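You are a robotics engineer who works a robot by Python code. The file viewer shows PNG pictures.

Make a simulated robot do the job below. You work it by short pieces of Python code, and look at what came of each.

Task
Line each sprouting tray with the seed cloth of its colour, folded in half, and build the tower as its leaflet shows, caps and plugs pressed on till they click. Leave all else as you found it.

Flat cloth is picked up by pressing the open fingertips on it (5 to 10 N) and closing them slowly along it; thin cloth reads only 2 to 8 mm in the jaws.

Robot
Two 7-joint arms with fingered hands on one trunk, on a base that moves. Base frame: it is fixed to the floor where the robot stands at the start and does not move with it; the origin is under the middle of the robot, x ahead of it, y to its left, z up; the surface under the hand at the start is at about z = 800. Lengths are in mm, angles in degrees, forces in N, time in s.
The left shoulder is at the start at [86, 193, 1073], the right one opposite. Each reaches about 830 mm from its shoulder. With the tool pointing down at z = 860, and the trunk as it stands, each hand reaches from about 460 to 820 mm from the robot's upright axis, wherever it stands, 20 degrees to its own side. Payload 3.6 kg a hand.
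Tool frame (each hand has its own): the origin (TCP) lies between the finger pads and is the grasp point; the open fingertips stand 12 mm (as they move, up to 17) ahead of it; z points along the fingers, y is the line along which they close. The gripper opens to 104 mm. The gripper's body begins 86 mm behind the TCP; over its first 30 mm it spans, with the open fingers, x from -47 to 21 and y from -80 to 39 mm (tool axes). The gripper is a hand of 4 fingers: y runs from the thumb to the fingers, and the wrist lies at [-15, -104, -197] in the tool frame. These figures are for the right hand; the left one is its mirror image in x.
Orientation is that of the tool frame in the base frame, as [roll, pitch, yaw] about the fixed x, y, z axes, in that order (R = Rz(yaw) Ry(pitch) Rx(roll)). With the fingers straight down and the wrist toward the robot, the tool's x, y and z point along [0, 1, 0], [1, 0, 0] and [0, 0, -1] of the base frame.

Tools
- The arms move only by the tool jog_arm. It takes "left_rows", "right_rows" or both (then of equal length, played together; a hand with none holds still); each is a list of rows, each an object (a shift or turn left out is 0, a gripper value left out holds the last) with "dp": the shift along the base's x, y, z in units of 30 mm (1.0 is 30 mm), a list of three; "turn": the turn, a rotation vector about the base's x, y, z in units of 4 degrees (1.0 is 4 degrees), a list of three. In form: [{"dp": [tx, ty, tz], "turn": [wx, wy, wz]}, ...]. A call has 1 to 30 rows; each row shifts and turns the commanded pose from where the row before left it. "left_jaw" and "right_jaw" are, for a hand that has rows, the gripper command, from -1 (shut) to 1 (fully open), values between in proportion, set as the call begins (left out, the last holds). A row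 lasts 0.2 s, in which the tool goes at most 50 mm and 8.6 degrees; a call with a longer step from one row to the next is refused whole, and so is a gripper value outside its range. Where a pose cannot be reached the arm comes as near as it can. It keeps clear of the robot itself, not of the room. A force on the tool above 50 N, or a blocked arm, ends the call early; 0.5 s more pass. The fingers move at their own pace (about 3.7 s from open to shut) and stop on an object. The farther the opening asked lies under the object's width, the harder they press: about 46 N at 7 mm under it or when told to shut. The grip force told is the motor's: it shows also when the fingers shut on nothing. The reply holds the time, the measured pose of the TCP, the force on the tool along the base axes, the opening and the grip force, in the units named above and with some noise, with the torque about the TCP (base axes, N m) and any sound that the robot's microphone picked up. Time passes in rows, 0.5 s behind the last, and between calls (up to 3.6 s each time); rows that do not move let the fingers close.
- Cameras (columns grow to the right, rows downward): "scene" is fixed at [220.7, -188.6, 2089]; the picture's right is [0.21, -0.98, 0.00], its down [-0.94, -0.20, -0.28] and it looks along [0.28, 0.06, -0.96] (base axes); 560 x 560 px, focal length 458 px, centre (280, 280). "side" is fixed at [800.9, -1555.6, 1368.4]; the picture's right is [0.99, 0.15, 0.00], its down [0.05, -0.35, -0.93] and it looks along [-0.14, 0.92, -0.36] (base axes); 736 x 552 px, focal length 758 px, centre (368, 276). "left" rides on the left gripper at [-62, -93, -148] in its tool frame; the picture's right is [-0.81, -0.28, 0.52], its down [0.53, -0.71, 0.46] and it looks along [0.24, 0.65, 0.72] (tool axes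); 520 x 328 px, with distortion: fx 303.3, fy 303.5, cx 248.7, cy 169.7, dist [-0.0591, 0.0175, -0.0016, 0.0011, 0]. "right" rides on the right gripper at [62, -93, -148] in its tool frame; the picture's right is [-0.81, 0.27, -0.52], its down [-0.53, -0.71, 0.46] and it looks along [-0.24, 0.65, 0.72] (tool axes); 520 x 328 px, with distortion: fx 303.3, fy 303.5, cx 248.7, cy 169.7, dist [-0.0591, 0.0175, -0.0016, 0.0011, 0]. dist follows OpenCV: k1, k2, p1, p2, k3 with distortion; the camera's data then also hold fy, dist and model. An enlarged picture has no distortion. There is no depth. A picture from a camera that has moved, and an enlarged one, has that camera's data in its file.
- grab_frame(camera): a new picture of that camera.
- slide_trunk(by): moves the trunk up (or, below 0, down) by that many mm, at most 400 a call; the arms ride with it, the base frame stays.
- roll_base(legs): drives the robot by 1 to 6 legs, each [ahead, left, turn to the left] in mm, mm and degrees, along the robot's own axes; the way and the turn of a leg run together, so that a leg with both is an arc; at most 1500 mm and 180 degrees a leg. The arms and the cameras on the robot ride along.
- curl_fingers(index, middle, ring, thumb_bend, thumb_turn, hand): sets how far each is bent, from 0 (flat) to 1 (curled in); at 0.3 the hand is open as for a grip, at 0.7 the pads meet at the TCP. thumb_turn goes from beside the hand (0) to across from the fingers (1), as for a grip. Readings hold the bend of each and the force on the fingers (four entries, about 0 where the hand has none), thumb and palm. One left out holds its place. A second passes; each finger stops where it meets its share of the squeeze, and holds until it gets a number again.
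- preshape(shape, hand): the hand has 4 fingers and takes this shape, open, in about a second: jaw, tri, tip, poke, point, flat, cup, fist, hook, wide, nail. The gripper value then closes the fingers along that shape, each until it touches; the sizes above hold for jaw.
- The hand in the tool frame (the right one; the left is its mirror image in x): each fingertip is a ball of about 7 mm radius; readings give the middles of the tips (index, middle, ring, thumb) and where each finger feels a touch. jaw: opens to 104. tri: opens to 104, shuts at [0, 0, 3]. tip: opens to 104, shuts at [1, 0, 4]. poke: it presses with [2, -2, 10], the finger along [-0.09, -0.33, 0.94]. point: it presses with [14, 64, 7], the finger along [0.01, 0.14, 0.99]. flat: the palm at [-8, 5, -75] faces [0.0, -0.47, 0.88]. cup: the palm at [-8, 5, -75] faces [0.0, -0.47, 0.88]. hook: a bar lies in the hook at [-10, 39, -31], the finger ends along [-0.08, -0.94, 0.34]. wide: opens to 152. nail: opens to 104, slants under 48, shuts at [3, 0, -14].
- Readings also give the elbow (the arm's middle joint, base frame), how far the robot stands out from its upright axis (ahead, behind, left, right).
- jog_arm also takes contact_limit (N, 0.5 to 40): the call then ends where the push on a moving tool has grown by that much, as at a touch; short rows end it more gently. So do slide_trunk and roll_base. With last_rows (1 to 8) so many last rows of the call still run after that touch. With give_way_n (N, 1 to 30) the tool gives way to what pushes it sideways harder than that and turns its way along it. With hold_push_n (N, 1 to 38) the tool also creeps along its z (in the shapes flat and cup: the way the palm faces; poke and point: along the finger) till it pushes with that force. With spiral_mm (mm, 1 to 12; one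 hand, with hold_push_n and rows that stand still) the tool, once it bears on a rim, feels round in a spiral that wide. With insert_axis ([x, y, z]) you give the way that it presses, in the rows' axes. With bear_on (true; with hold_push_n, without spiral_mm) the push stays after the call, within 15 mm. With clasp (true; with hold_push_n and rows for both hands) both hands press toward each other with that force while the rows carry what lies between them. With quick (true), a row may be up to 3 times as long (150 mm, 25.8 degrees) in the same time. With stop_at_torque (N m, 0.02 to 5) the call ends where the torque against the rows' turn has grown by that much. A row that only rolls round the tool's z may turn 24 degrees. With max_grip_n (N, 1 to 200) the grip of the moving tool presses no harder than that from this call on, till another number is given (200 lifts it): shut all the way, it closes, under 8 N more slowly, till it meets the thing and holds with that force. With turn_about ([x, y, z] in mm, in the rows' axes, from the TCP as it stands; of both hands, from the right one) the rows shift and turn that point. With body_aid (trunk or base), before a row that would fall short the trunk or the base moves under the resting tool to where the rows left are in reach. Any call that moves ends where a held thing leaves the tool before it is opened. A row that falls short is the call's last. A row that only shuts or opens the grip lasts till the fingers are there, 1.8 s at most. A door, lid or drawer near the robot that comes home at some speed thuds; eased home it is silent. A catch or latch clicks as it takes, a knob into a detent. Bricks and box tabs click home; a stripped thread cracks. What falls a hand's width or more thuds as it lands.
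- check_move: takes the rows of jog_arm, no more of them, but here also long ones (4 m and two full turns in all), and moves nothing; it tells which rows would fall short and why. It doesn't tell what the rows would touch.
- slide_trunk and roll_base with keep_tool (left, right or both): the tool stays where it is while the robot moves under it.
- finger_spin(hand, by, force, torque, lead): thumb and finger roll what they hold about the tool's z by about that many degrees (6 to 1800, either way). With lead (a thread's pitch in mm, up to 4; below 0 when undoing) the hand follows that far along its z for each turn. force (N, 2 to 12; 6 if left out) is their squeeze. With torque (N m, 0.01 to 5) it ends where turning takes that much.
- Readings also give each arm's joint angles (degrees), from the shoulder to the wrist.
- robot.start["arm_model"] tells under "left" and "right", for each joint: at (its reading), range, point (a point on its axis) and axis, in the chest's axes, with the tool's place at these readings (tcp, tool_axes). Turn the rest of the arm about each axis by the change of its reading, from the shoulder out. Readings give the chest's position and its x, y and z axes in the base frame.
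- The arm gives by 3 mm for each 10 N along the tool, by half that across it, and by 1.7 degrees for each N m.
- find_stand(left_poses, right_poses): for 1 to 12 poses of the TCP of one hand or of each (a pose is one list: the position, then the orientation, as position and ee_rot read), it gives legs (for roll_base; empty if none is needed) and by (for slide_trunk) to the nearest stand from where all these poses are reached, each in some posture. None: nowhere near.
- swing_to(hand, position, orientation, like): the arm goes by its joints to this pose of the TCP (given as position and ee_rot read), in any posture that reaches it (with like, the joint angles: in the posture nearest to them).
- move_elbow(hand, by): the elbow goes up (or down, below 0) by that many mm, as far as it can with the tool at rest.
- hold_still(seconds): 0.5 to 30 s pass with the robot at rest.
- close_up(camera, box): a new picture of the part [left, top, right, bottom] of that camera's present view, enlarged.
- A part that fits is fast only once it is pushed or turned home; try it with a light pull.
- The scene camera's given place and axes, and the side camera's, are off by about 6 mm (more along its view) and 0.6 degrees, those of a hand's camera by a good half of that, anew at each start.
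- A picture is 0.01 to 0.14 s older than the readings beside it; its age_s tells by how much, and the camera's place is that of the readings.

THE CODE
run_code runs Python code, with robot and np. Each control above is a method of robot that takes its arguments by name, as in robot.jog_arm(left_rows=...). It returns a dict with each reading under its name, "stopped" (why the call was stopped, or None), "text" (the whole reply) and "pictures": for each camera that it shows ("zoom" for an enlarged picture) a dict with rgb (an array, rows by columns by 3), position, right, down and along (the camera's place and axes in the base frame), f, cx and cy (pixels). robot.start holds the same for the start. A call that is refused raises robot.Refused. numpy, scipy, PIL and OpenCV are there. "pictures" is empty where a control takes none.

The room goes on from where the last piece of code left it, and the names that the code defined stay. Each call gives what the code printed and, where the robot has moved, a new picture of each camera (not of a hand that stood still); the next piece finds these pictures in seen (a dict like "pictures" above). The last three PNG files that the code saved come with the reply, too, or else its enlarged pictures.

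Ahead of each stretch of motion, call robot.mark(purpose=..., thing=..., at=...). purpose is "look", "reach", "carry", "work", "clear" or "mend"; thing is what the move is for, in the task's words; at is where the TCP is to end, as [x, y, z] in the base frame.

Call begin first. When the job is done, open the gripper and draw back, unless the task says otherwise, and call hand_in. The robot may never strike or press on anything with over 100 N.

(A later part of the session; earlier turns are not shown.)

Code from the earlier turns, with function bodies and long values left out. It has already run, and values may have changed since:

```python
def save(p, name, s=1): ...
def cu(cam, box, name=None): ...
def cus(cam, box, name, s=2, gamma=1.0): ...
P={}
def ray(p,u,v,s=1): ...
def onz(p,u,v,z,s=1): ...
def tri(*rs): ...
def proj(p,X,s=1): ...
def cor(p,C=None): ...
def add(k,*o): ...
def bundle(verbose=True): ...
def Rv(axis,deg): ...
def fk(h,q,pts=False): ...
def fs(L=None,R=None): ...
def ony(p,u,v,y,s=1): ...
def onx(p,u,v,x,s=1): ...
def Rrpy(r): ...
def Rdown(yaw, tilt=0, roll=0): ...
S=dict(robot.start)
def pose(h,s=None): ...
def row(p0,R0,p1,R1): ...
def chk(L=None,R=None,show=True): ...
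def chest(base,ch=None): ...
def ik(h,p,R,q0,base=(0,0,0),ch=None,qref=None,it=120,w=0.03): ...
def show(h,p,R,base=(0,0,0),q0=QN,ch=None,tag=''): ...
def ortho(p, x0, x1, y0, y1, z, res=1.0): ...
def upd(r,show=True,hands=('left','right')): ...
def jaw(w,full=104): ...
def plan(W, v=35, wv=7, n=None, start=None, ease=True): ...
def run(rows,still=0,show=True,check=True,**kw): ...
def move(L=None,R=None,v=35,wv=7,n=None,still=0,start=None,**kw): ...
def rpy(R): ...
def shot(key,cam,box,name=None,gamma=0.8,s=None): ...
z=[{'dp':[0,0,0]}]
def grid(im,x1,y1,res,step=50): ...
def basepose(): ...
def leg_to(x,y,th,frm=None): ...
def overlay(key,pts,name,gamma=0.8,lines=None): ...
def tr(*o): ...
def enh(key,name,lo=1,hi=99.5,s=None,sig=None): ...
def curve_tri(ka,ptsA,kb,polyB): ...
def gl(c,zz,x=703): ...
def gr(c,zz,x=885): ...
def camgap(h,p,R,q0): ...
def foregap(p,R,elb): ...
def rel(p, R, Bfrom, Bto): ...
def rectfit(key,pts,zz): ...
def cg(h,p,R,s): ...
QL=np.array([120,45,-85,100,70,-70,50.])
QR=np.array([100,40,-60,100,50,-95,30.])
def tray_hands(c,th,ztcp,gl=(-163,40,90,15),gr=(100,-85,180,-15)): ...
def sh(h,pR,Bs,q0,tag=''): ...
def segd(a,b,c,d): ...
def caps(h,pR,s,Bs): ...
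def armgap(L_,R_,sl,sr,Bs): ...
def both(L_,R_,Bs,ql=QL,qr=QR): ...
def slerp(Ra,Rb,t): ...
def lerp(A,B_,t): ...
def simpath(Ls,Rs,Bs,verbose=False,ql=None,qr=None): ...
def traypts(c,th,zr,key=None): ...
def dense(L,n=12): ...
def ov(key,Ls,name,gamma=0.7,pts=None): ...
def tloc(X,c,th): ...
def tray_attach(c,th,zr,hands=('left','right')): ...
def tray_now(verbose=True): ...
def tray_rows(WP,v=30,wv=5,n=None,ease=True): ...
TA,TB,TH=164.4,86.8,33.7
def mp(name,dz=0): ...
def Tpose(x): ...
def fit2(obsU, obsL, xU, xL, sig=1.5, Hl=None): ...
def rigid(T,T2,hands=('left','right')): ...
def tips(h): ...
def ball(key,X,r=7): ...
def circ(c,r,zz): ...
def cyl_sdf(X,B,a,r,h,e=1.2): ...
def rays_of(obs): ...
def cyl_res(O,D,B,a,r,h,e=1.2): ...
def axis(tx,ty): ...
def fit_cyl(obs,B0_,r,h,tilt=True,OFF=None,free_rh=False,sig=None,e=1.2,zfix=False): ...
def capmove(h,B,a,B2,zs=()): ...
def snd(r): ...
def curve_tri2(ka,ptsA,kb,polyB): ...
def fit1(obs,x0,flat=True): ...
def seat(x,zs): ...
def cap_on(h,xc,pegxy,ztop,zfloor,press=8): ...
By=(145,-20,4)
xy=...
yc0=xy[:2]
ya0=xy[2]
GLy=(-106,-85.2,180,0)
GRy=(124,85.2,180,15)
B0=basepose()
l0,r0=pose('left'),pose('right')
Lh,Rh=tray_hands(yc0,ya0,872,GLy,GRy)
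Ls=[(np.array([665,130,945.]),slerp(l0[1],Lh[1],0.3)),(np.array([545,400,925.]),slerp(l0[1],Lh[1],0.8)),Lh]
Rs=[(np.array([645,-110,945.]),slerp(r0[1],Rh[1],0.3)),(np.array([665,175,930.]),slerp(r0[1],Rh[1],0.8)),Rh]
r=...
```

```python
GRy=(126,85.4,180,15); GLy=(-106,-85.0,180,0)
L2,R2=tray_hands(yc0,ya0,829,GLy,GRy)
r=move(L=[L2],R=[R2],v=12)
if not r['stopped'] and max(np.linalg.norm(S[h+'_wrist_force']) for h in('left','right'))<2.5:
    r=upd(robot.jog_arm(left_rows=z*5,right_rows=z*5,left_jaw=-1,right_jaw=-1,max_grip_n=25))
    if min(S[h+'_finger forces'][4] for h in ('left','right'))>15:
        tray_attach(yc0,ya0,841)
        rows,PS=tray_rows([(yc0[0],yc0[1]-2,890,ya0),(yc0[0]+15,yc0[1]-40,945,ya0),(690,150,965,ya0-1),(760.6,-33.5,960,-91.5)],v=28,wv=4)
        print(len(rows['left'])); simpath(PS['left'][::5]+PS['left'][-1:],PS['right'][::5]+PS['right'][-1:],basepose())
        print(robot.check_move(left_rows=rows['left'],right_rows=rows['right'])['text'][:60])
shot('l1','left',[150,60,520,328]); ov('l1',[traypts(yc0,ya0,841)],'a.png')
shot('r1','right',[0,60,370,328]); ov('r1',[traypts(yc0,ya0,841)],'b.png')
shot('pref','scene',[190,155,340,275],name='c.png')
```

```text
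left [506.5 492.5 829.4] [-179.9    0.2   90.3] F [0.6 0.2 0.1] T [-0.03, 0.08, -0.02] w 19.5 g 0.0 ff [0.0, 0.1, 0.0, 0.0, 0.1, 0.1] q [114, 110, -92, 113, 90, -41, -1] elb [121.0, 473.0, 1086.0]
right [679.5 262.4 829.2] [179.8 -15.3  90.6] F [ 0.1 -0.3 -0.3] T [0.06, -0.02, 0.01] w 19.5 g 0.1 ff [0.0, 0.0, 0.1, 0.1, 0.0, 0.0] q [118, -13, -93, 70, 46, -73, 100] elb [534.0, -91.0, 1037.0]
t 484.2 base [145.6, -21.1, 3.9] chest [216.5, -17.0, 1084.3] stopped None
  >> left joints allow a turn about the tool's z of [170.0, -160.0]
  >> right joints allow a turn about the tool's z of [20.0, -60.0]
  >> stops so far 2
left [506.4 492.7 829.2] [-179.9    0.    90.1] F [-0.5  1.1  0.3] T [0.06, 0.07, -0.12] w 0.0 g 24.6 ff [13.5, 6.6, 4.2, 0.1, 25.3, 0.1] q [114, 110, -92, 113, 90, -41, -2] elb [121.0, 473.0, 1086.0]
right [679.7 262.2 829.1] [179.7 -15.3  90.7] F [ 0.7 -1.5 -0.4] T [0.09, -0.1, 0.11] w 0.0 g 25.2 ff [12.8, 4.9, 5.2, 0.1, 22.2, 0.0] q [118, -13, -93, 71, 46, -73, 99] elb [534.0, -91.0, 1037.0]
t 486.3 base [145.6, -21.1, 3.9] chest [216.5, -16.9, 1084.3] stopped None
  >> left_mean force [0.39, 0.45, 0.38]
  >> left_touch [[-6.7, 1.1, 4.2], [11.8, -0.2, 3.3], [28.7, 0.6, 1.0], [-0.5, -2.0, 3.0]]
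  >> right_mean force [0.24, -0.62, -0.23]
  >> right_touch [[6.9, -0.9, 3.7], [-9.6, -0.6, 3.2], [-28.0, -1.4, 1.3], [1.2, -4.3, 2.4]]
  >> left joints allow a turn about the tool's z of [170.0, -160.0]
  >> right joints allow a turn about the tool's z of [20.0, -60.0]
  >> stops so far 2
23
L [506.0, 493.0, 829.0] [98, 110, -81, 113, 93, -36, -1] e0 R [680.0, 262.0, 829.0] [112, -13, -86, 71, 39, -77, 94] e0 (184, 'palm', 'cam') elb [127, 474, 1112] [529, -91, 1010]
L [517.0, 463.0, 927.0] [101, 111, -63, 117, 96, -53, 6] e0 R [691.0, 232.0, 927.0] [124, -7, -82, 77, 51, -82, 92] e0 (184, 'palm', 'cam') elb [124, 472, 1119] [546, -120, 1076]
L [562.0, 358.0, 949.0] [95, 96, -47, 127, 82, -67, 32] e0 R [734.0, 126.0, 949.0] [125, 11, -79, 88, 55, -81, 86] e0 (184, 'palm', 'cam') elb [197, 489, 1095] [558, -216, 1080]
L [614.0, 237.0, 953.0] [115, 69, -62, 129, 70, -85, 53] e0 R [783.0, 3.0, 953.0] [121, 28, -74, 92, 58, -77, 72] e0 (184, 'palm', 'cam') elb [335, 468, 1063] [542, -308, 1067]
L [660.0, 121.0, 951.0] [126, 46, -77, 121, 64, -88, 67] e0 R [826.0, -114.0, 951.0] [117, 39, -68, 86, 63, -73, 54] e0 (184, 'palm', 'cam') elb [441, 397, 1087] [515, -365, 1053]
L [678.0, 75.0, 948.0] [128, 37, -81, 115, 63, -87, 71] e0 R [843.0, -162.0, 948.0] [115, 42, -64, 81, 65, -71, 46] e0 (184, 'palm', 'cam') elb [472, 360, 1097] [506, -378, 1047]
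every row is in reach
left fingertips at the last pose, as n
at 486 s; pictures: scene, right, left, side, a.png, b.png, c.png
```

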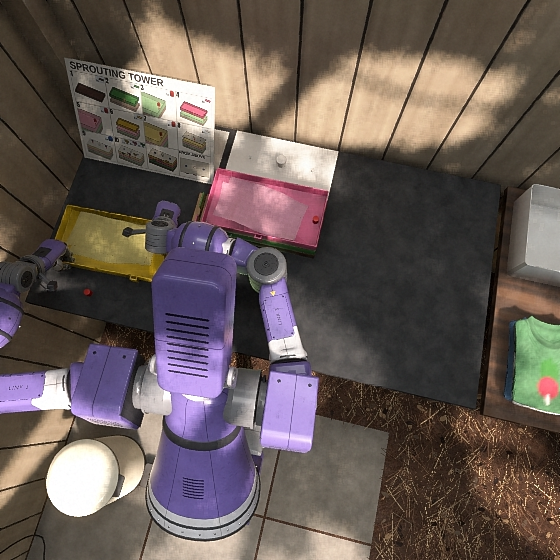

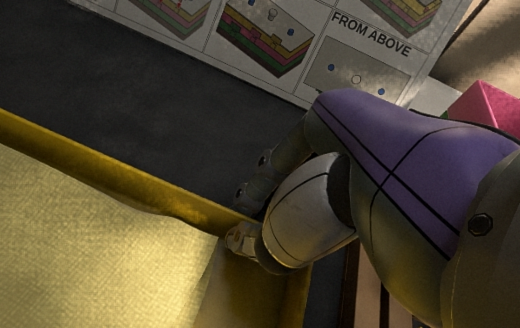

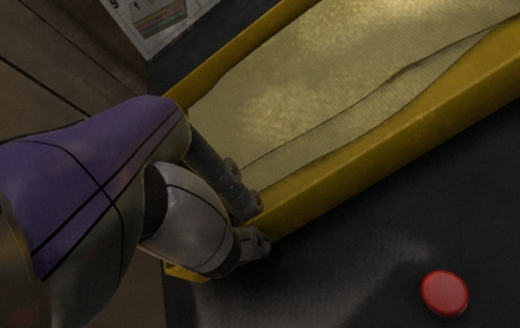

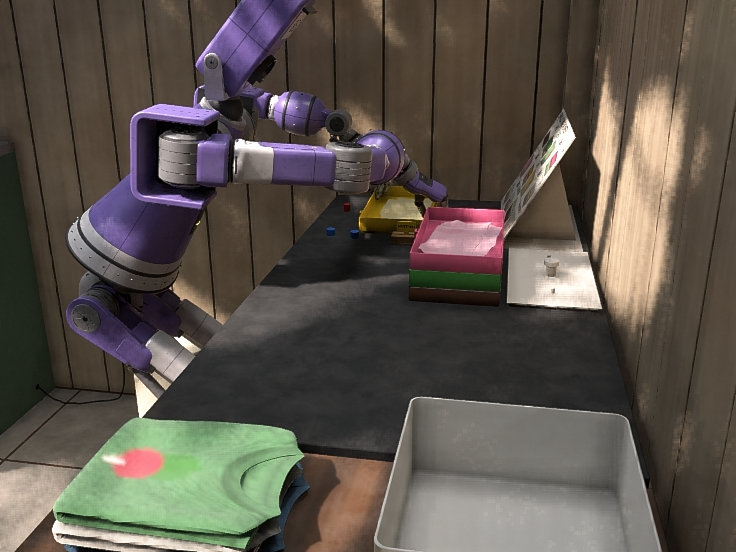

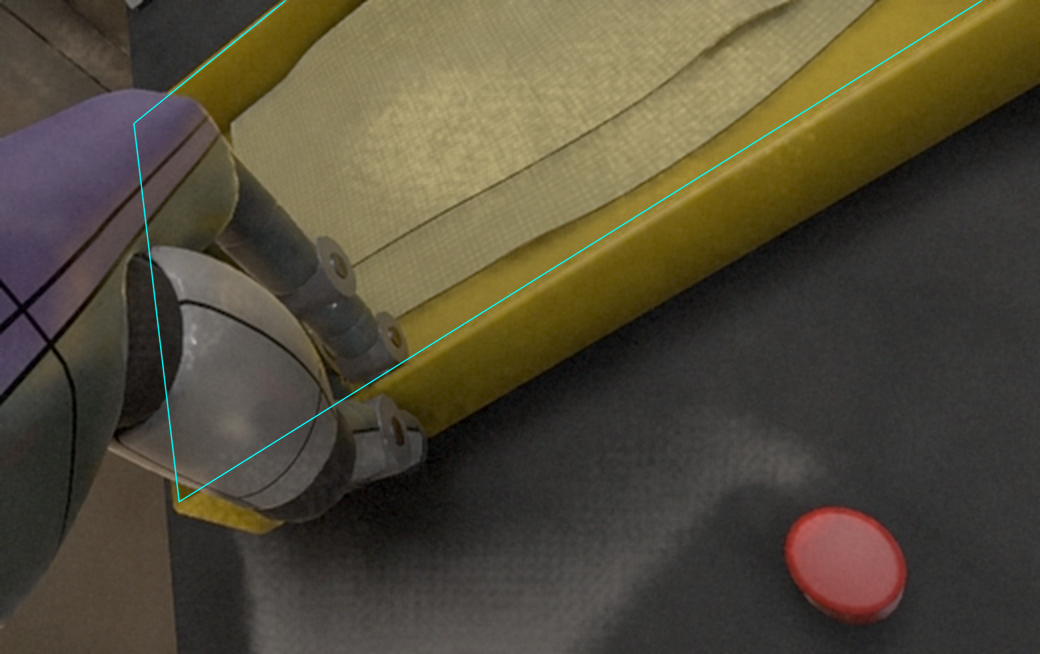

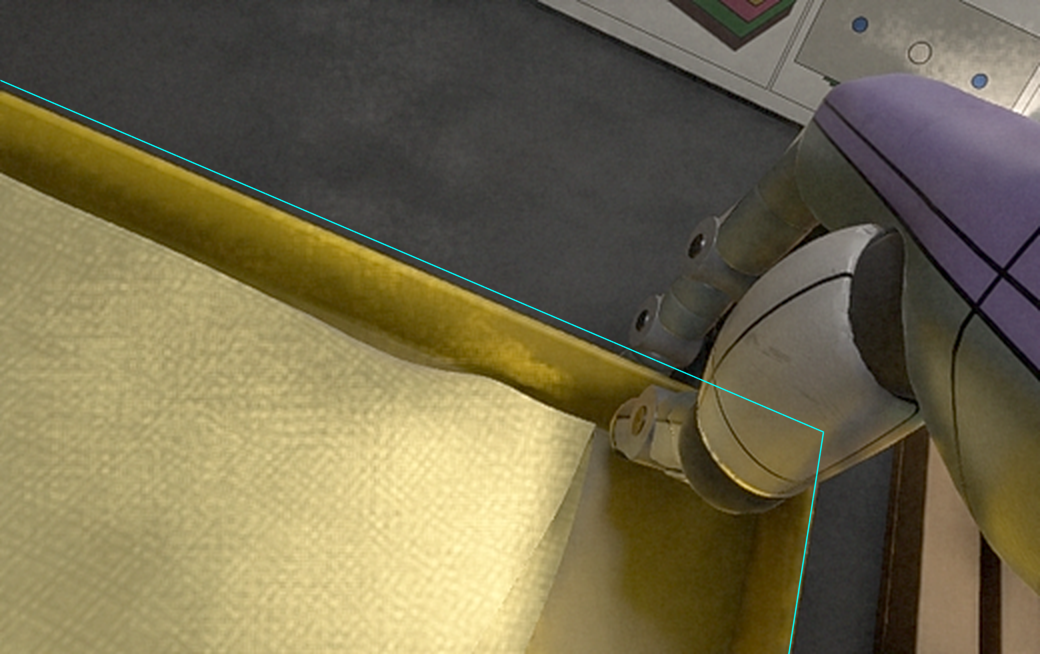

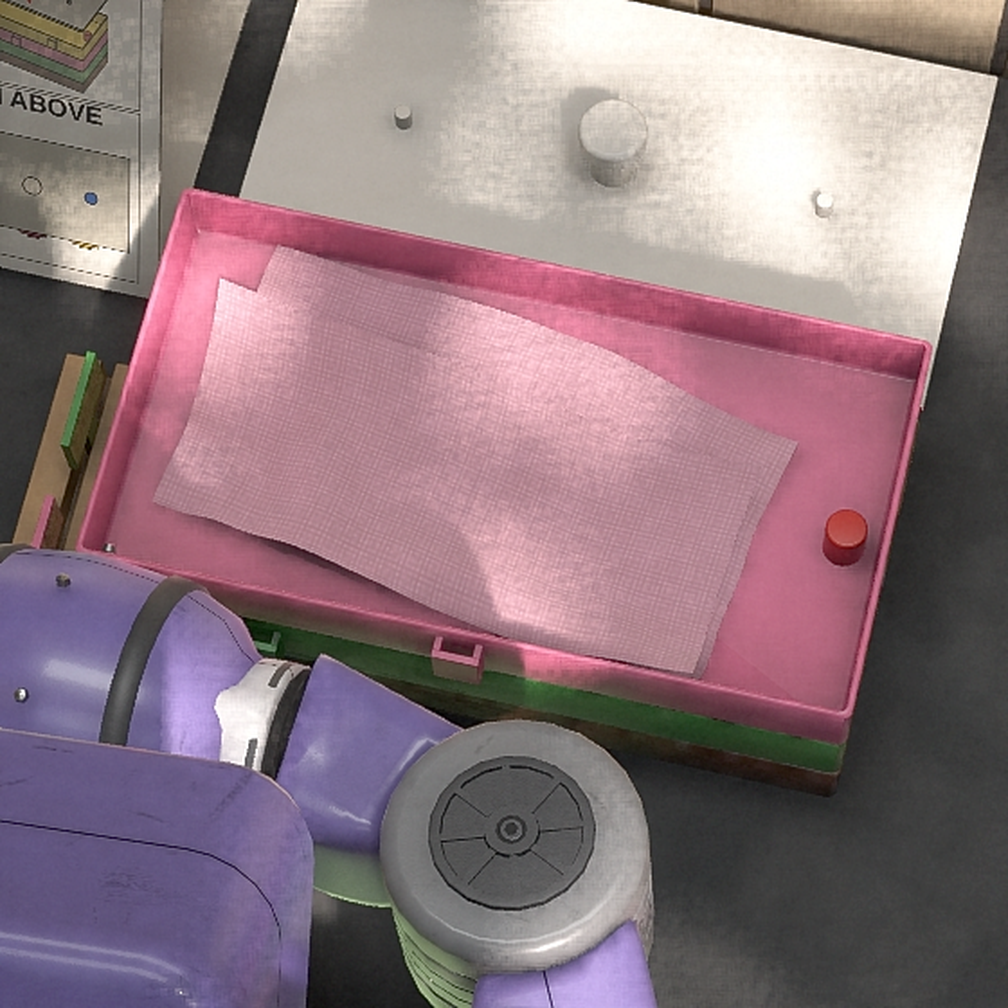

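```python
robot.mark(purpose='carry',thing='yellow sprouting tray',at=[678,75,920])
r=run(rows,still=1); c,th=tray_now()
shot('e1','side',[400,205,510,290],name='a.png',gamma=0.55)
shot('l2','left',[200,0,520,328],name='b.png',gamma=0.5)
shot('s1','scene',[185,150,345,270],name='c.png')
```

```text
left [678.4  74.5 948.2] [-180.     0.1   88.4] F [-0.8  2.1 -1. ] T [-0.02, 0.11, -0.13] w 0.0 g 25.2 ff [12.3, 6.4, 4.8, 0.2, 24.9, 0.1] q [124, 37, -75, 115, 60, -91, 70] elb [477.0, 356.0, 1078.0]
right [ 843.  -162.2  948.1] [179.7 -15.2  89.1] F [ 1.4 -2.4 -1.9] T [0.04, -0.07, 0.15] w 0.0 g 25.2 ff [13.0, 5.2, 5.8, 0.0, 22.5, 0.1] q [125, 44, -80, 81, 73, -64, 49] elb [502.0, -388.0, 1081.0]
t 491.5 base [145.6, -21.0, 3.9] chest [216.5, -16.8, 1084.4] stopped None
  >> left_touch [[-7.1, 0.3, 4.1], [11.1, 0.1, 3.2], [28.6, 0.4, 0.0], [0.4, -2.5, 2.9]]
  >> right_touch [[7.8, -1.6, 4.5], [-9.8, -1.1, 2.7], [-26.9, -0.3, 0.1], [1.5, -4.2, 1.7]]
  >> left joints allow a turn about the tool's z of [200.0, -140.0]
  >> right joints allow a turn about the tool's z of [90.0, -80.0]
  >> stops so far 2
tray [760.5 -33.9 960. ] -91.60
at 491 s; pictures: scene, right, left, side, a.png, b.png, c.png
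```

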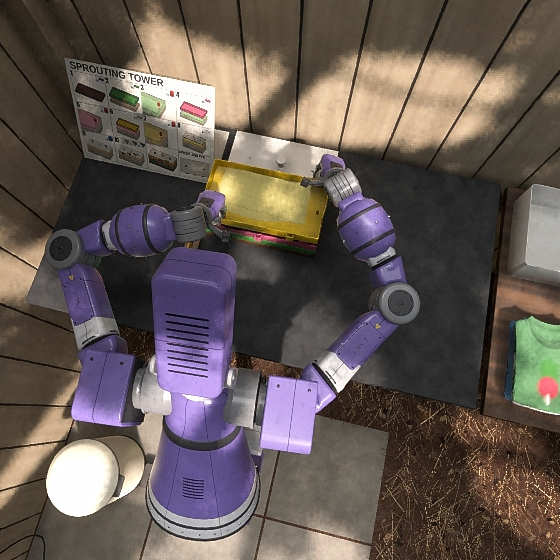

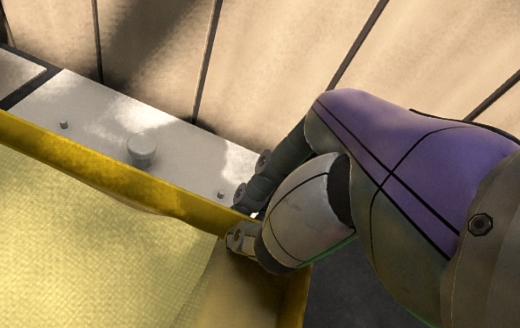

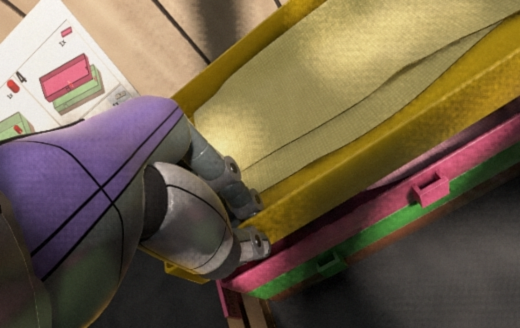

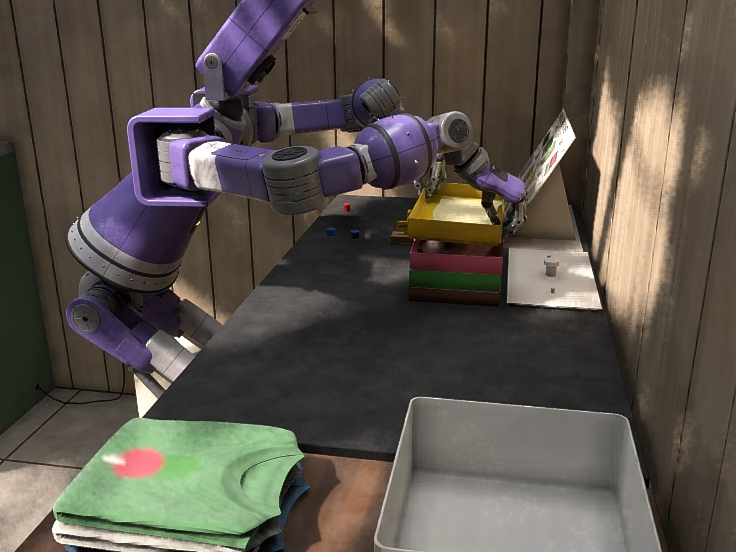

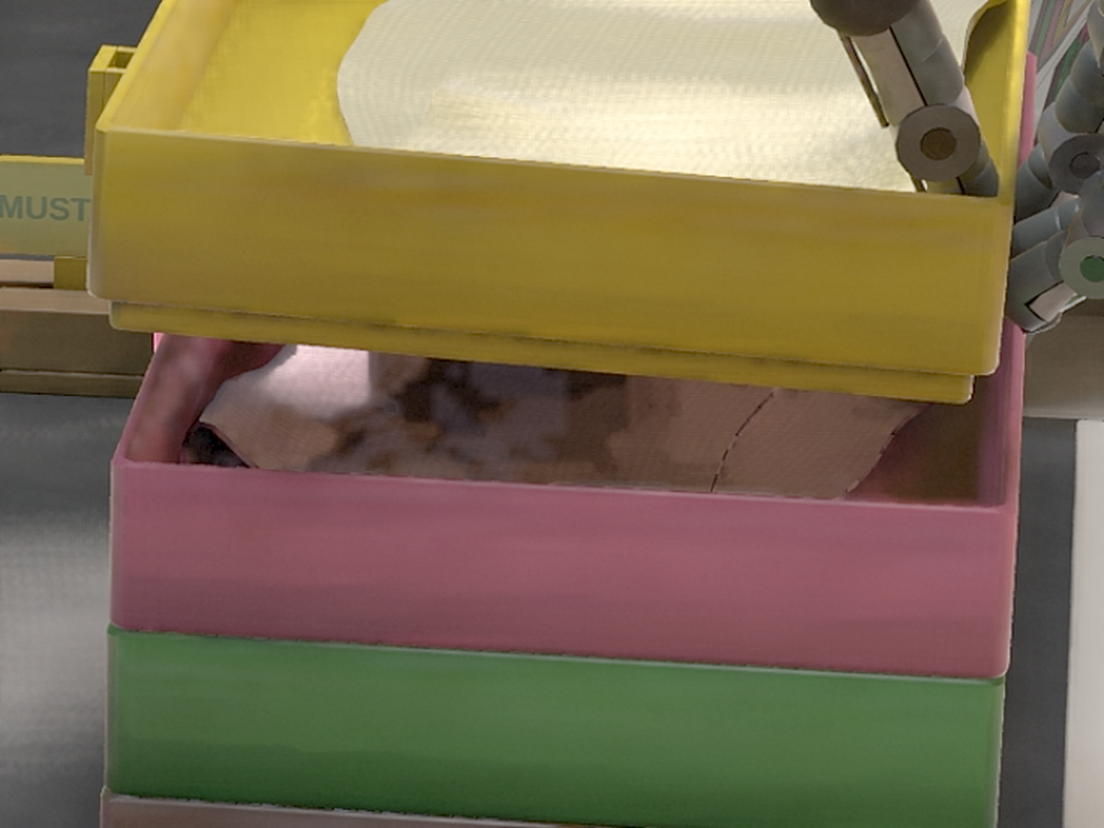

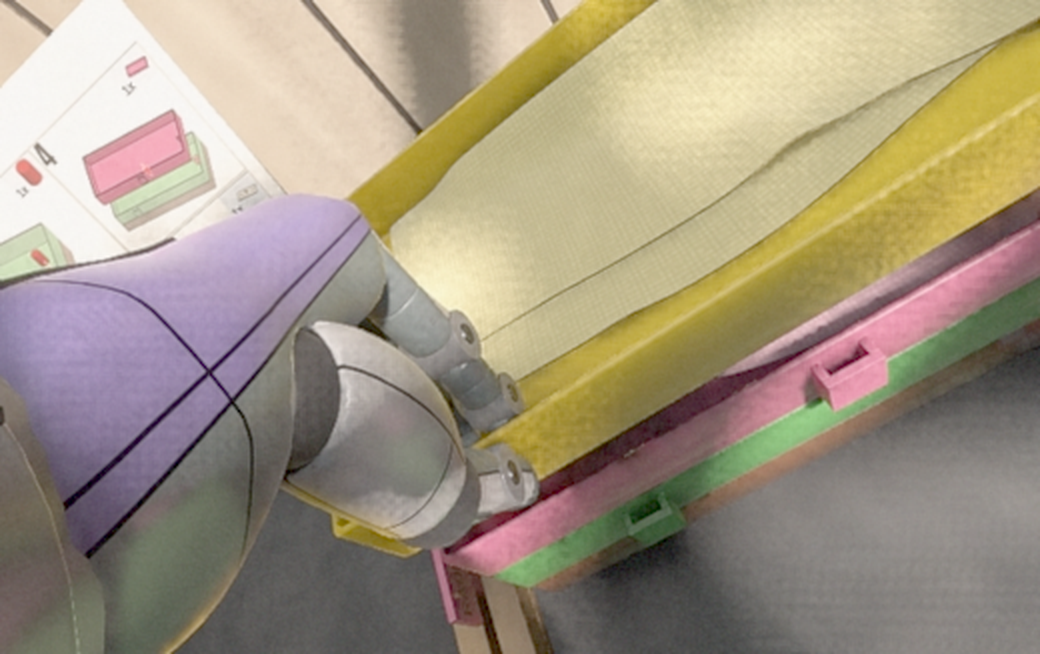

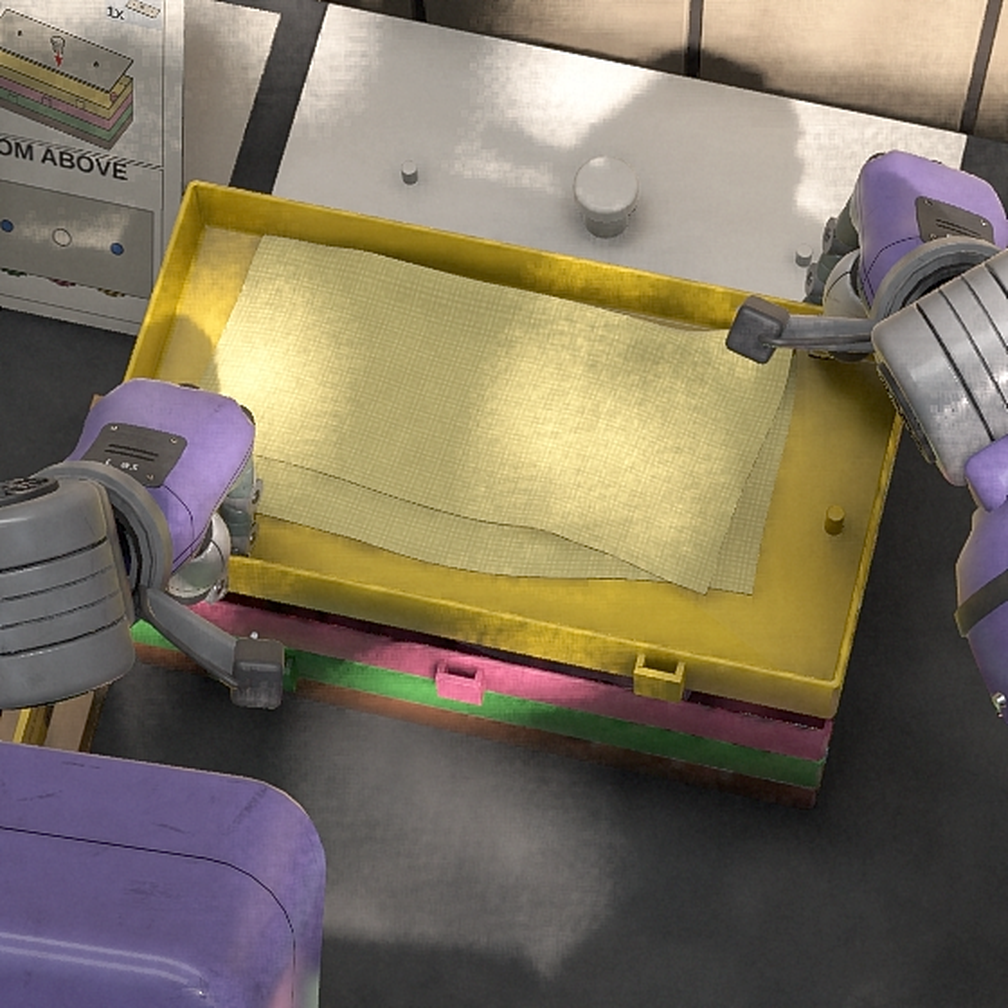

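```python
shot('e2','side',[425,175,505,225],gamma=0.6)
oU=[('e1',94,131,mp('FR')),('e1',1014,203,mp('RR')),('e1',87,296,mp('FR',TH)),('e1',998,376,mp('RR',TH)),
    ('s1',188,181,mp('RL')),('s1',840,687,mp('FR')),('s1',230,561,(mp('FL'),mp('FR'))),('s1',740,291,(mp('RL'),mp('RR'))),('s1',900,420,(mp('FR'),mp('RR'))),('s1',124,380,(mp('FL'),mp('RL'))),
    ('l2',332,535,mp('FL')),('l2',405,557,mp('FL',TH)),('l2',542,477,(mp('FL',TH),mp('FR',TH))),('l2',1039,190,(mp('FL',TH),mp('FR',TH))),('l2',582,0,(mp('RL'),mp('RR')))]
oL=[('e1',111,461,mp('FR')),('e1',1018,514,mp('RR')),('l2',441,562,mp('FL')),('l2',498,578,mp('FL',TH)),('l2',1039,230,(mp('FL'),mp('FR'))),('s1',834,731,mp('FR')),
    ('pref',186,188,mp('RL')),('pref',934,343,mp('RR')),('pref',852,717,mp('FR')),('pref',77,551,mp('FL'))]
x=fit2(oU,oL,[758,-33,960,-91.5,0,0],[761,-33,898,-91.4])
T=Tpose(x[:6]); xb=x[6:9].copy()
if abs(x[0]-xb[0])<8 and abs(x[1]-xb[1])<8:
    Wa=rigid(T,Tpose([xb[0],xb[1],951,xb[2],0,0])); Wb=rigid(T,Tpose([xb[0],xb[1],942.5,xb[2],0,0]))
    r=move(L=[Wa['left'],Wb['left']],R=[Wa['right'],Wb['right']],v=9,wv=2,still=1)
shot('e1','side',[400,210,510,290],name='a.png',gamma=0.55)
shot('l2','left',[200,0,520,328],name='b.png',gamma=0.5)
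shot('s1','scene',[185,150,345,270],name='c.png')
```

```text
upper [756.96 -35.19 960.43 -91.47  -0.6    2.03] lower [760.82 -35.06 -91.27] cams {'left': [1.0, 0.9, -2.4], 'scene': [-0.9, -1.6, -0.4], 'side': [-0.1, 0.5, -3.0]}
res [0.6 0.4 0.2 0.5 0.5 0.3 0.9 0.1 0.1 0.  1.  0.7 0.2 0.8 0.  0.6 0.3 3.2 2.5 0.9 2.4 0.3 0.3 0.1 0.4]
left [682.6  73.5 928.8] [177.7  -0.4  88.3] F [-0.1  1.3 -1.2] T [-0.07, 0.14, -0.21] w 0.0 g 24.7 ff [11.7, 6.3, 5.3, 0.0, 24.1, 0.1] q [121, 37, -77, 117, 55, -89, 71] elb [476.0, 358.0, 1066.0]
right [ 848.2 -161.4  931.6] [177.7 -15.5  89.9] F [ 1.2 -1.4 -1.9] T [0.08, -0.04, 0.18] w 0.0 g 25.0 ff [13.1, 4.1, 6.7, 0.1, 22.8, 0.0] q [122, 44, -80, 82, 70, -60, 50] elb [500.0, -390.0, 1071.0]
t 493.1 base [145.6, -21.0, 3.9] chest [216.6, -17.0, 1084.4] stopped None
  >> left_touch [[-3.4, 0.3, 4.3], [12.2, 0.2, 2.4], [26.8, 0.3, -0.5], [0.4, -3.8, 3.1]]
  >> right_touch [[7.3, -1.4, 4.1], [-10.2, -2.1, 3.2], [-28.2, -2.3, 0.5], [1.1, -3.9, 2.0]]
  >> left joints allow a turn about the tool's z of [210.0, -140.0]
  >> right joints allow a turn about the tool's z of [90.0, -80.0]
  >> stops so far 2
at 493 s; pictures: scene, right, left, side, a.png, b.png, c.png
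```

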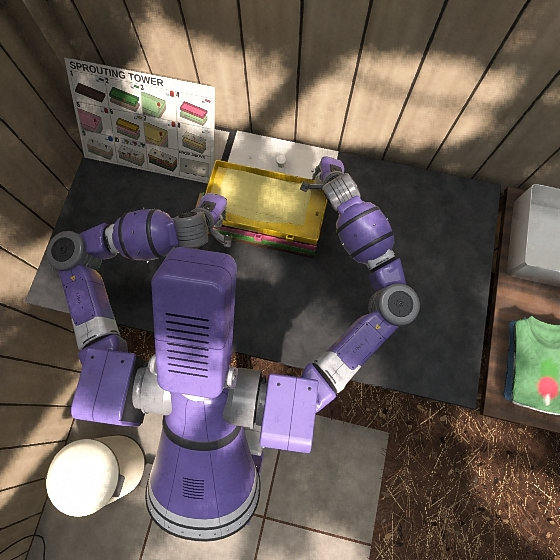

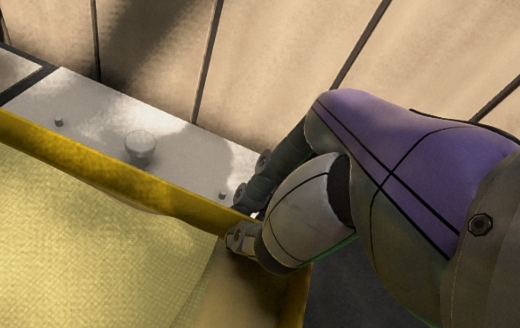

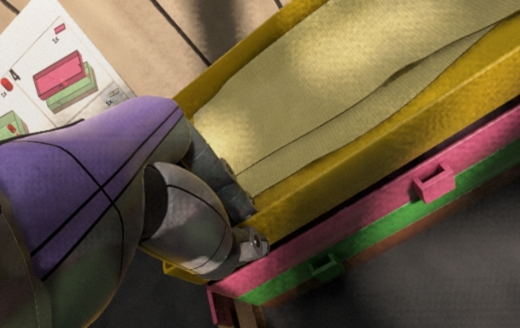

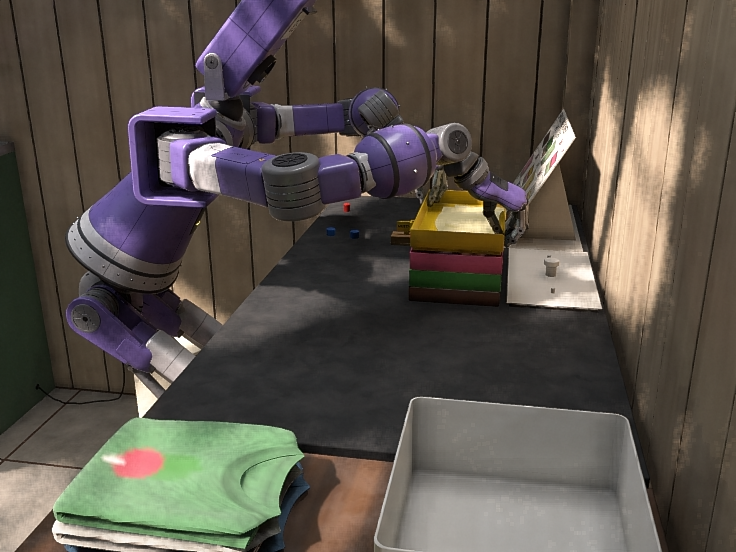

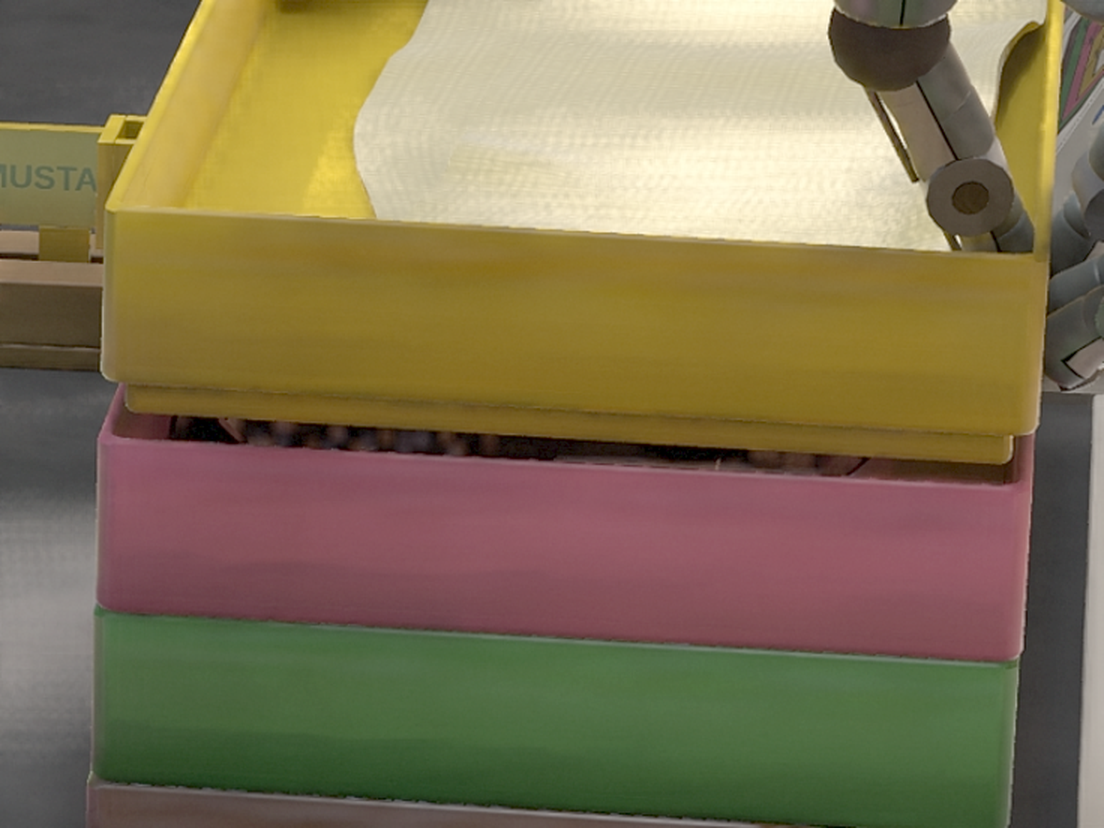

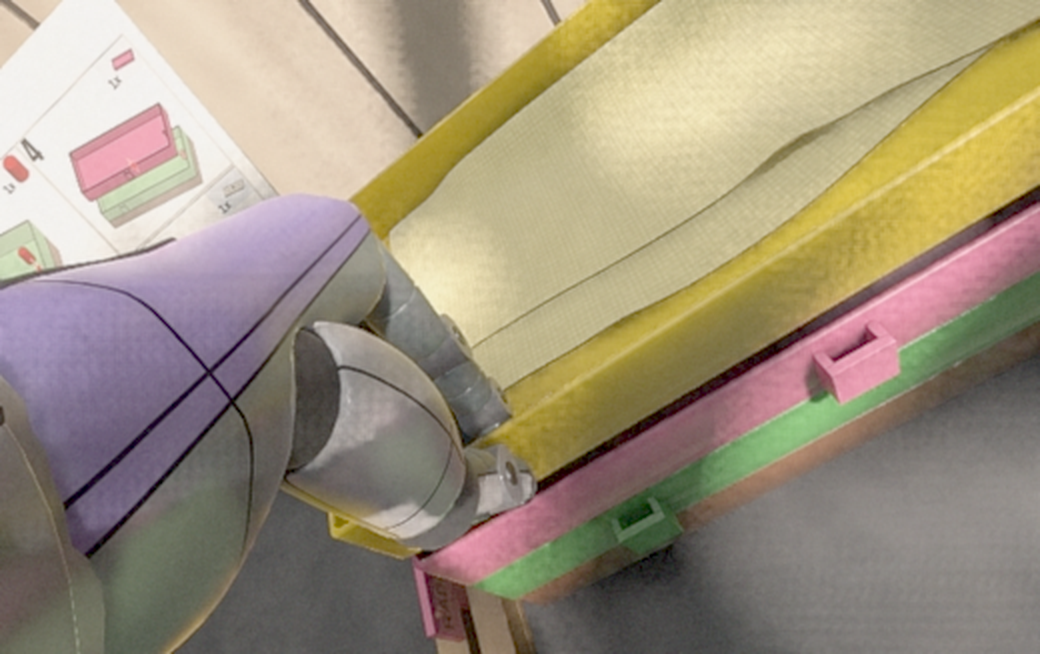

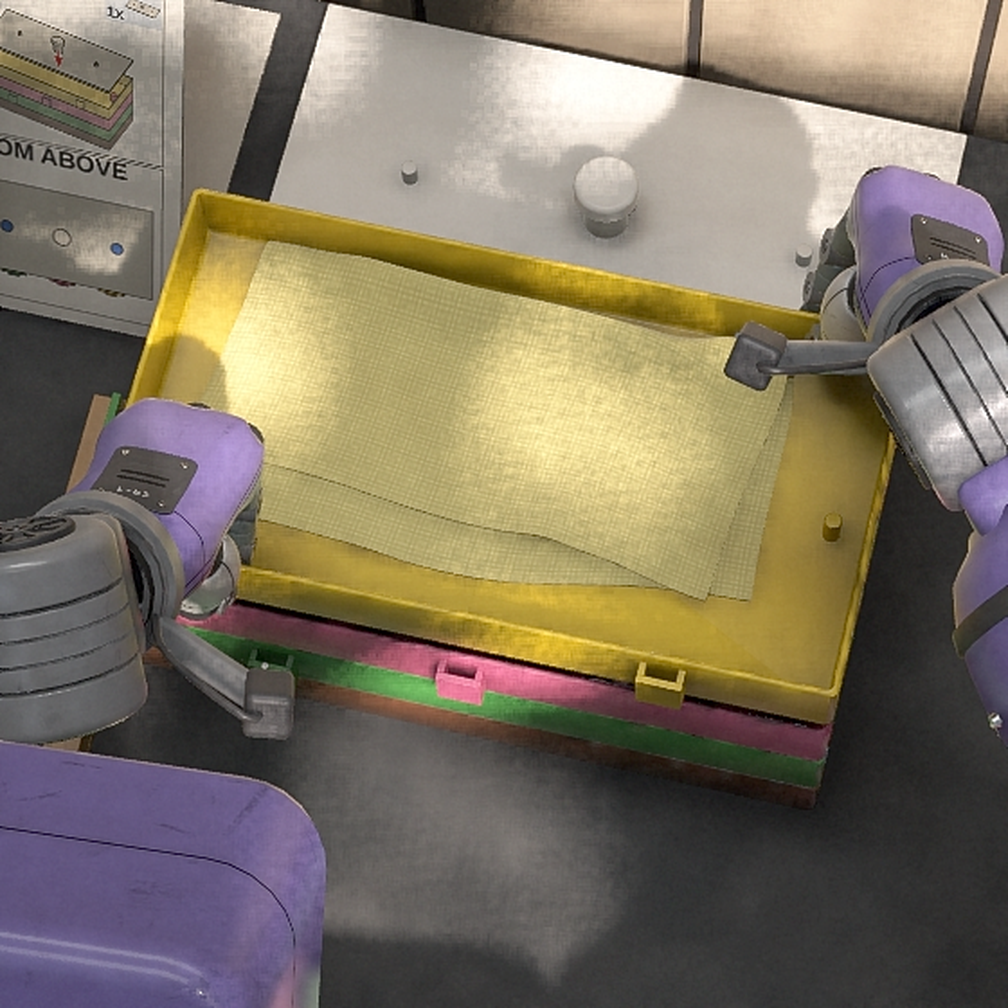

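```python
oU=[('e1',106,211,mp('FR')),('e1',1051,262,mp('RR')),('e1',100,379,mp('FR',TH)),('e1',1038,436,mp('RR',TH)),
    ('s1',194,188,mp('RL')),('s1',838,696,mp('FR')),('s1',242,571,(mp('FL'),mp('FR'))),('s1',815,314,(mp('RL'),mp('RR'))),('s1',895,442,(mp('FR'),mp('RR'))),('s1',127,402,(mp('FL'),mp('RL'))),
    ('l2',330,535,mp('FL')),('l2',403,558,mp('FL',TH)),('l2',540,480,(mp('FL',TH),mp('FR',TH))),('l2',1039,187,(mp('FL',TH),mp('FR',TH))),('l2',590,0,(mp('RL'),mp('RR')))]
oL=[('e1',97,439,mp('FR')),('e1',1030,493,mp('RR')),('l2',418,566,mp('FL')),('l2',470,586,mp('FL',TH)),('l2',1039,210,(mp('FL'),mp('FR'))),
    ('pref',186,188,mp('RL')),('pref',934,343,mp('RR')),('pref',852,717,mp('FR')),('pref',77,551,mp('FL'))]
x=fit2(oU,oL,[760,-33,942,-91.5,0,0],[761,-33,898,-91.4])
r=seat(x,898+TH)
shot('e1','side',[400,210,510,290],name='a.png',gamma=0.55)
shot('l2','left',[200,0,520,328],name='b.png',gamma=0.5)
```

```text
upper [761.8  -34.21 942.44 -91.41  -0.28   0.29] lower [761.02 -34.02 -91.38] cams {'left': [0.3, 0.1, -1.0], 'scene': [-0.4, -0.7, -1.0], 'side': [0.1, 0.5, -2.4]}
res [0.3 0.6 0.7 0.4 0.1 0.2 0.7 0.2 0.1 0.5 1.2 0.9 0.6 1.  0.  0.5 0.2 0.8 0.7 0.2 0.  0.1 0.5 0.2]
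off [-0.78  0.19] dth 0.025435801553996384
left [681.6  74.  921.6] [177.4  -0.9  88.4] F [-0.1  0.3  1.3] T [0.02, 0.11, -0.18] w 0.0 g 25.1 ff [11.2, 6.3, 6.0, 0.0, 23.7, 0.0] q [120, 37, -78, 118, 54, -89, 72] elb [475.0, 357.9, 1062.0]
right [ 847.4 -161.1  922.1] [177.3 -16.2  89.8] F [ 0.4 -1.  -0.7] T [0.12, -0.09, 0.2] w 0.0 g 25.0 ff [13.0, 3.9, 7.5, 0.0, 23.8, 0.0] q [122, 45, -81, 83, 70, -58, 51] elb [498.0, -393.0, 1068.0]
t 495.1 base [145.6, -21.1, 3.9] chest [216.3, -17.0, 1085.1] stopped stopped in row 8 (left hand): the force on the tool changed by as much as was asked; the commanded pose now lies on the row's line, as far along as the tool got
  >> left_touch [[-3.4, 0.1, 3.9], [9.9, 0.7, 3.0], [27.4, -0.1, -0.2], [0.1, -2.8, 2.7]]
  >> right_touch [[7.4, -1.5, 3.5], [-11.2, -0.7, 3.5], [-27.0, -0.8, 0.6], [0.7, -4.2, 1.7]]
  >> left joints allow a turn about the tool's z of [210.0, -120.0]
  >> right joints allow a turn about the tool's z of [90.0, -80.0]
  >> stops so far 2
  >> stopped in row 8 (left hand) the force on the tool changed by as much as was asked; the commanded pose now lies on the row's line, as far along as the tool got
at 495 s; pictures: scene, right, left, side, a.png, b.png
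```

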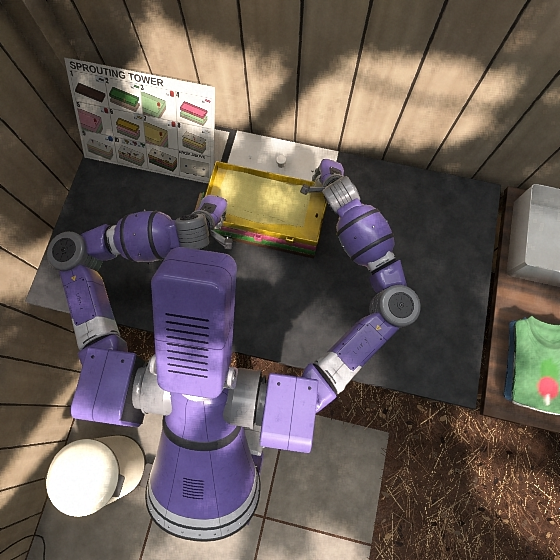

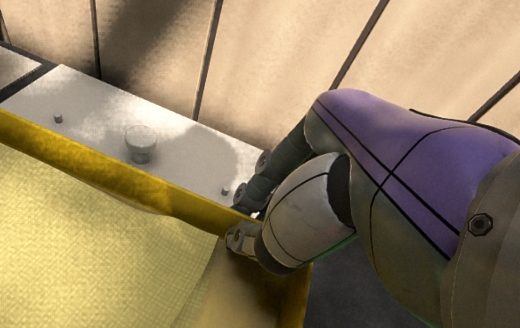

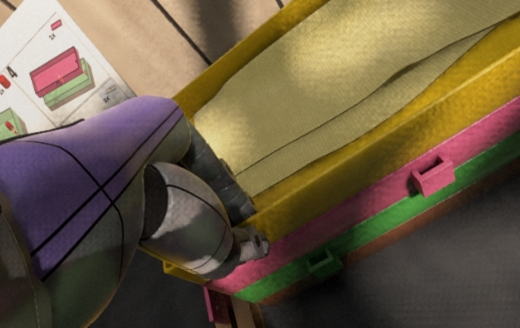

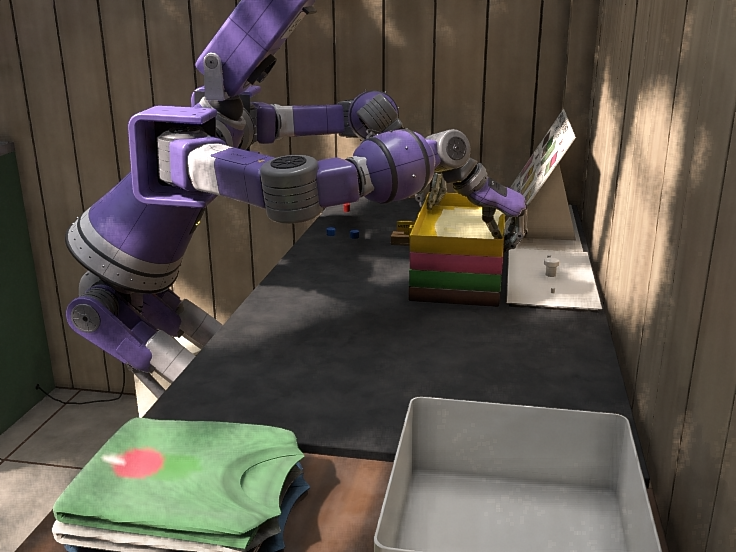

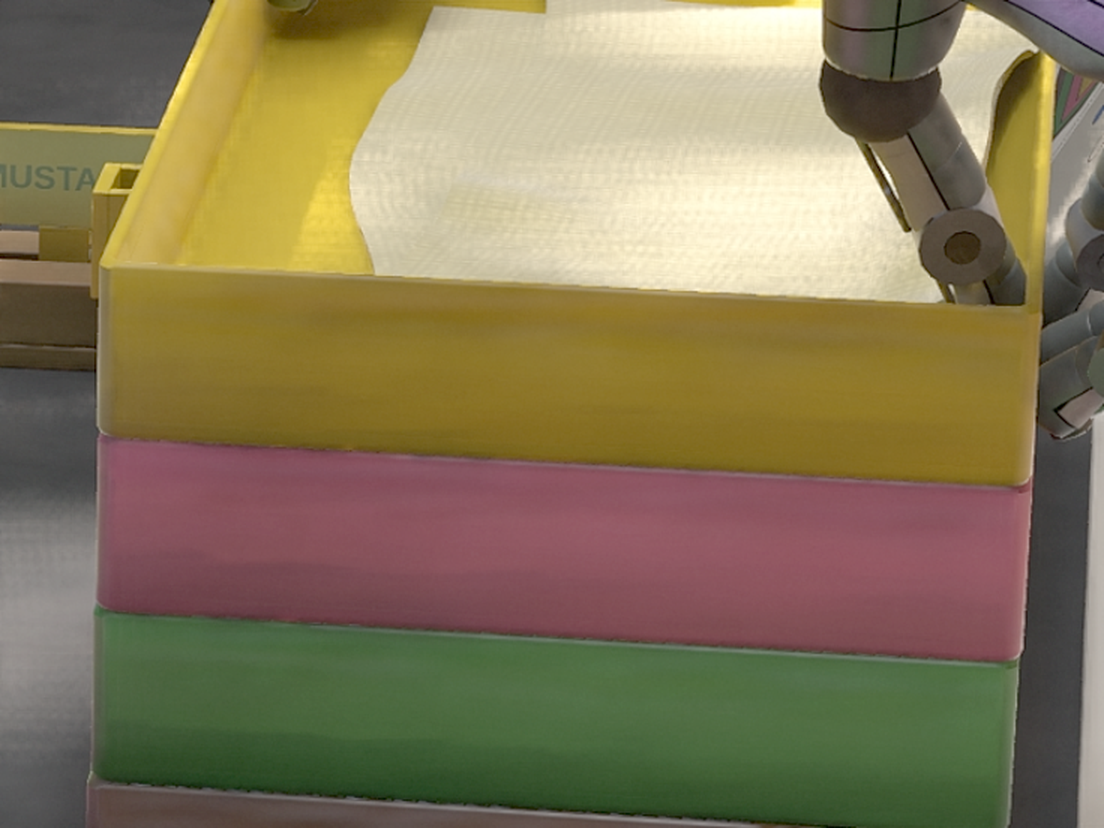

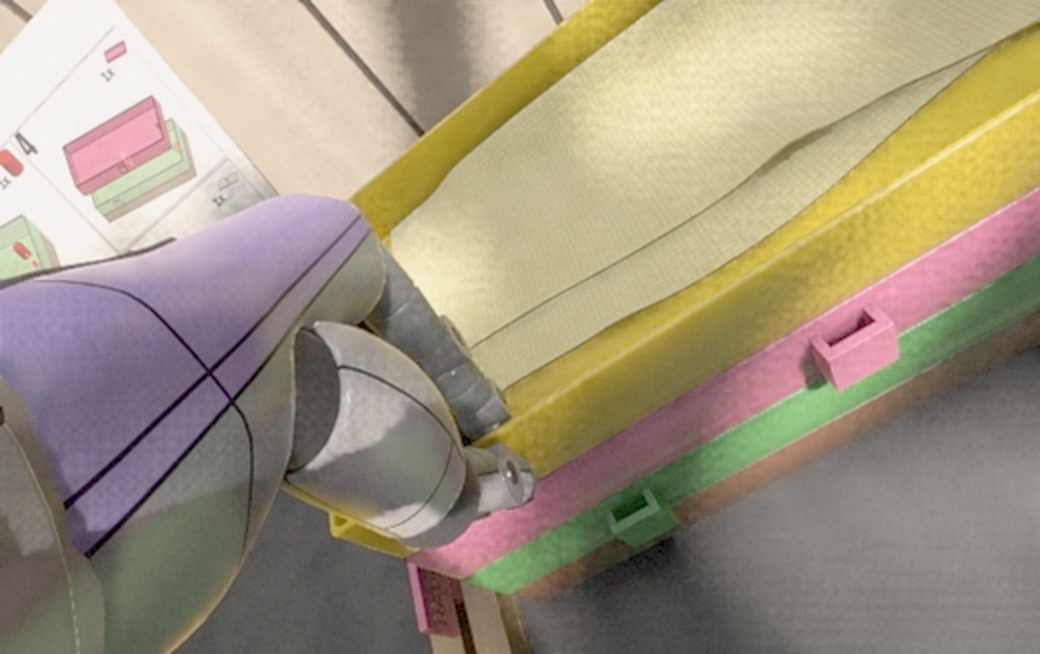

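```python
sh('left',(np.array([757,-179,917.]),Rdown(80)),basepose(),QL)
robot.mark(purpose='clear',thing='yellow sprouting tray',at=[682,74,972])
up=z*3+[{'dp':[0,0,10/30]},{'dp':[0,0,20/30]},{'dp':[0,0,20/30]}]
r=upd(robot.jog_arm(left_rows=up,right_rows=up,left_jaw=jaw(16),right_jaw=jaw(16)),False)
print(S['left_wrist_force'],S['right_wrist_force'],r['stopped'])
l0,r0=pose('left'),pose('right')
capC=np.array([434.6,419.7]); Rc=Rdown(55)
Lg=(np.array([capC[0]+1.5,capC[1]+1,868.]),Rc); Rpark=(np.array([790,-345,985.]),Rdown(135))
Ls=[(np.array([610,170,968.]),slerp(l0[1],Rc,0.3)),(np.array([480,365,905.]),slerp(l0[1],Rc,0.85)),Lg]
Rs=[lerp(r0,Rpark,0.3),lerp(r0,Rpark,0.8),Rpark]
robot.mark(purpose='reach',thing='red cap',at=[*capC,816])
r=move(L=Ls,R=Rs,v=42,wv=8,left_jaw=jaw(90))
r=upd(robot.preshape(shape='tip',hand='left'),False)
shot('l1','left',[200,150,380,328],name='b.png',gamma=0.6)
shot('yref','scene',[185,150,345,270],name='a.png')
shot('e1','side',[400,180,520,310],name='c.png',gamma=0.6)
```

```text
l [ 757. -179.  917.] q [126, -11, -83, 61, 56, -77, 60] err 0.0 marg 12 d 546 elb [524, 110, 1084] cam (-62, 68)
[0.5, 0.2, -0.1] [0.3, -0.5, -0.6] None
left [435.6 420.1 867.3] [-179.8    0.2   55.1] F [0.6 0.3 0.4] T [-0.01, 0.1, -0.05] w 92.6 g 0.1 ff [0.0, 0.1, 0.0, 0.1, 0.1, 0.0] q [115, 120, -87, 121, 117, -56, -46] elb [75.0, 453.0, 1096.0]
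right [ 790.  -346.   984.6] [-179.8    0.2  134.9] F [-0.5  0.3  0.3] T [-0.06, -0.06, -0.05] w 18.2 g 0.0 ff [0.0, 0.0, 0.1, 0.0, 0.0, 0.1] q [124, 57, -67, 64, 100, -80, -34] elb [454.0, -442.0, 1086.0]
t 500.8 base [145.6, -21.0, 3.9] chest [216.2, -17.0, 1085.3] stopped None
  >> left joints allow a turn about the tool's z of [110.0, -60.0]
  >> right joints allow a turn about the tool's z of [160.0, -30.0]
  >> stops so far 2
at 503 s; pictures: scene, right, left, side, b.png, a.png, c.png
```

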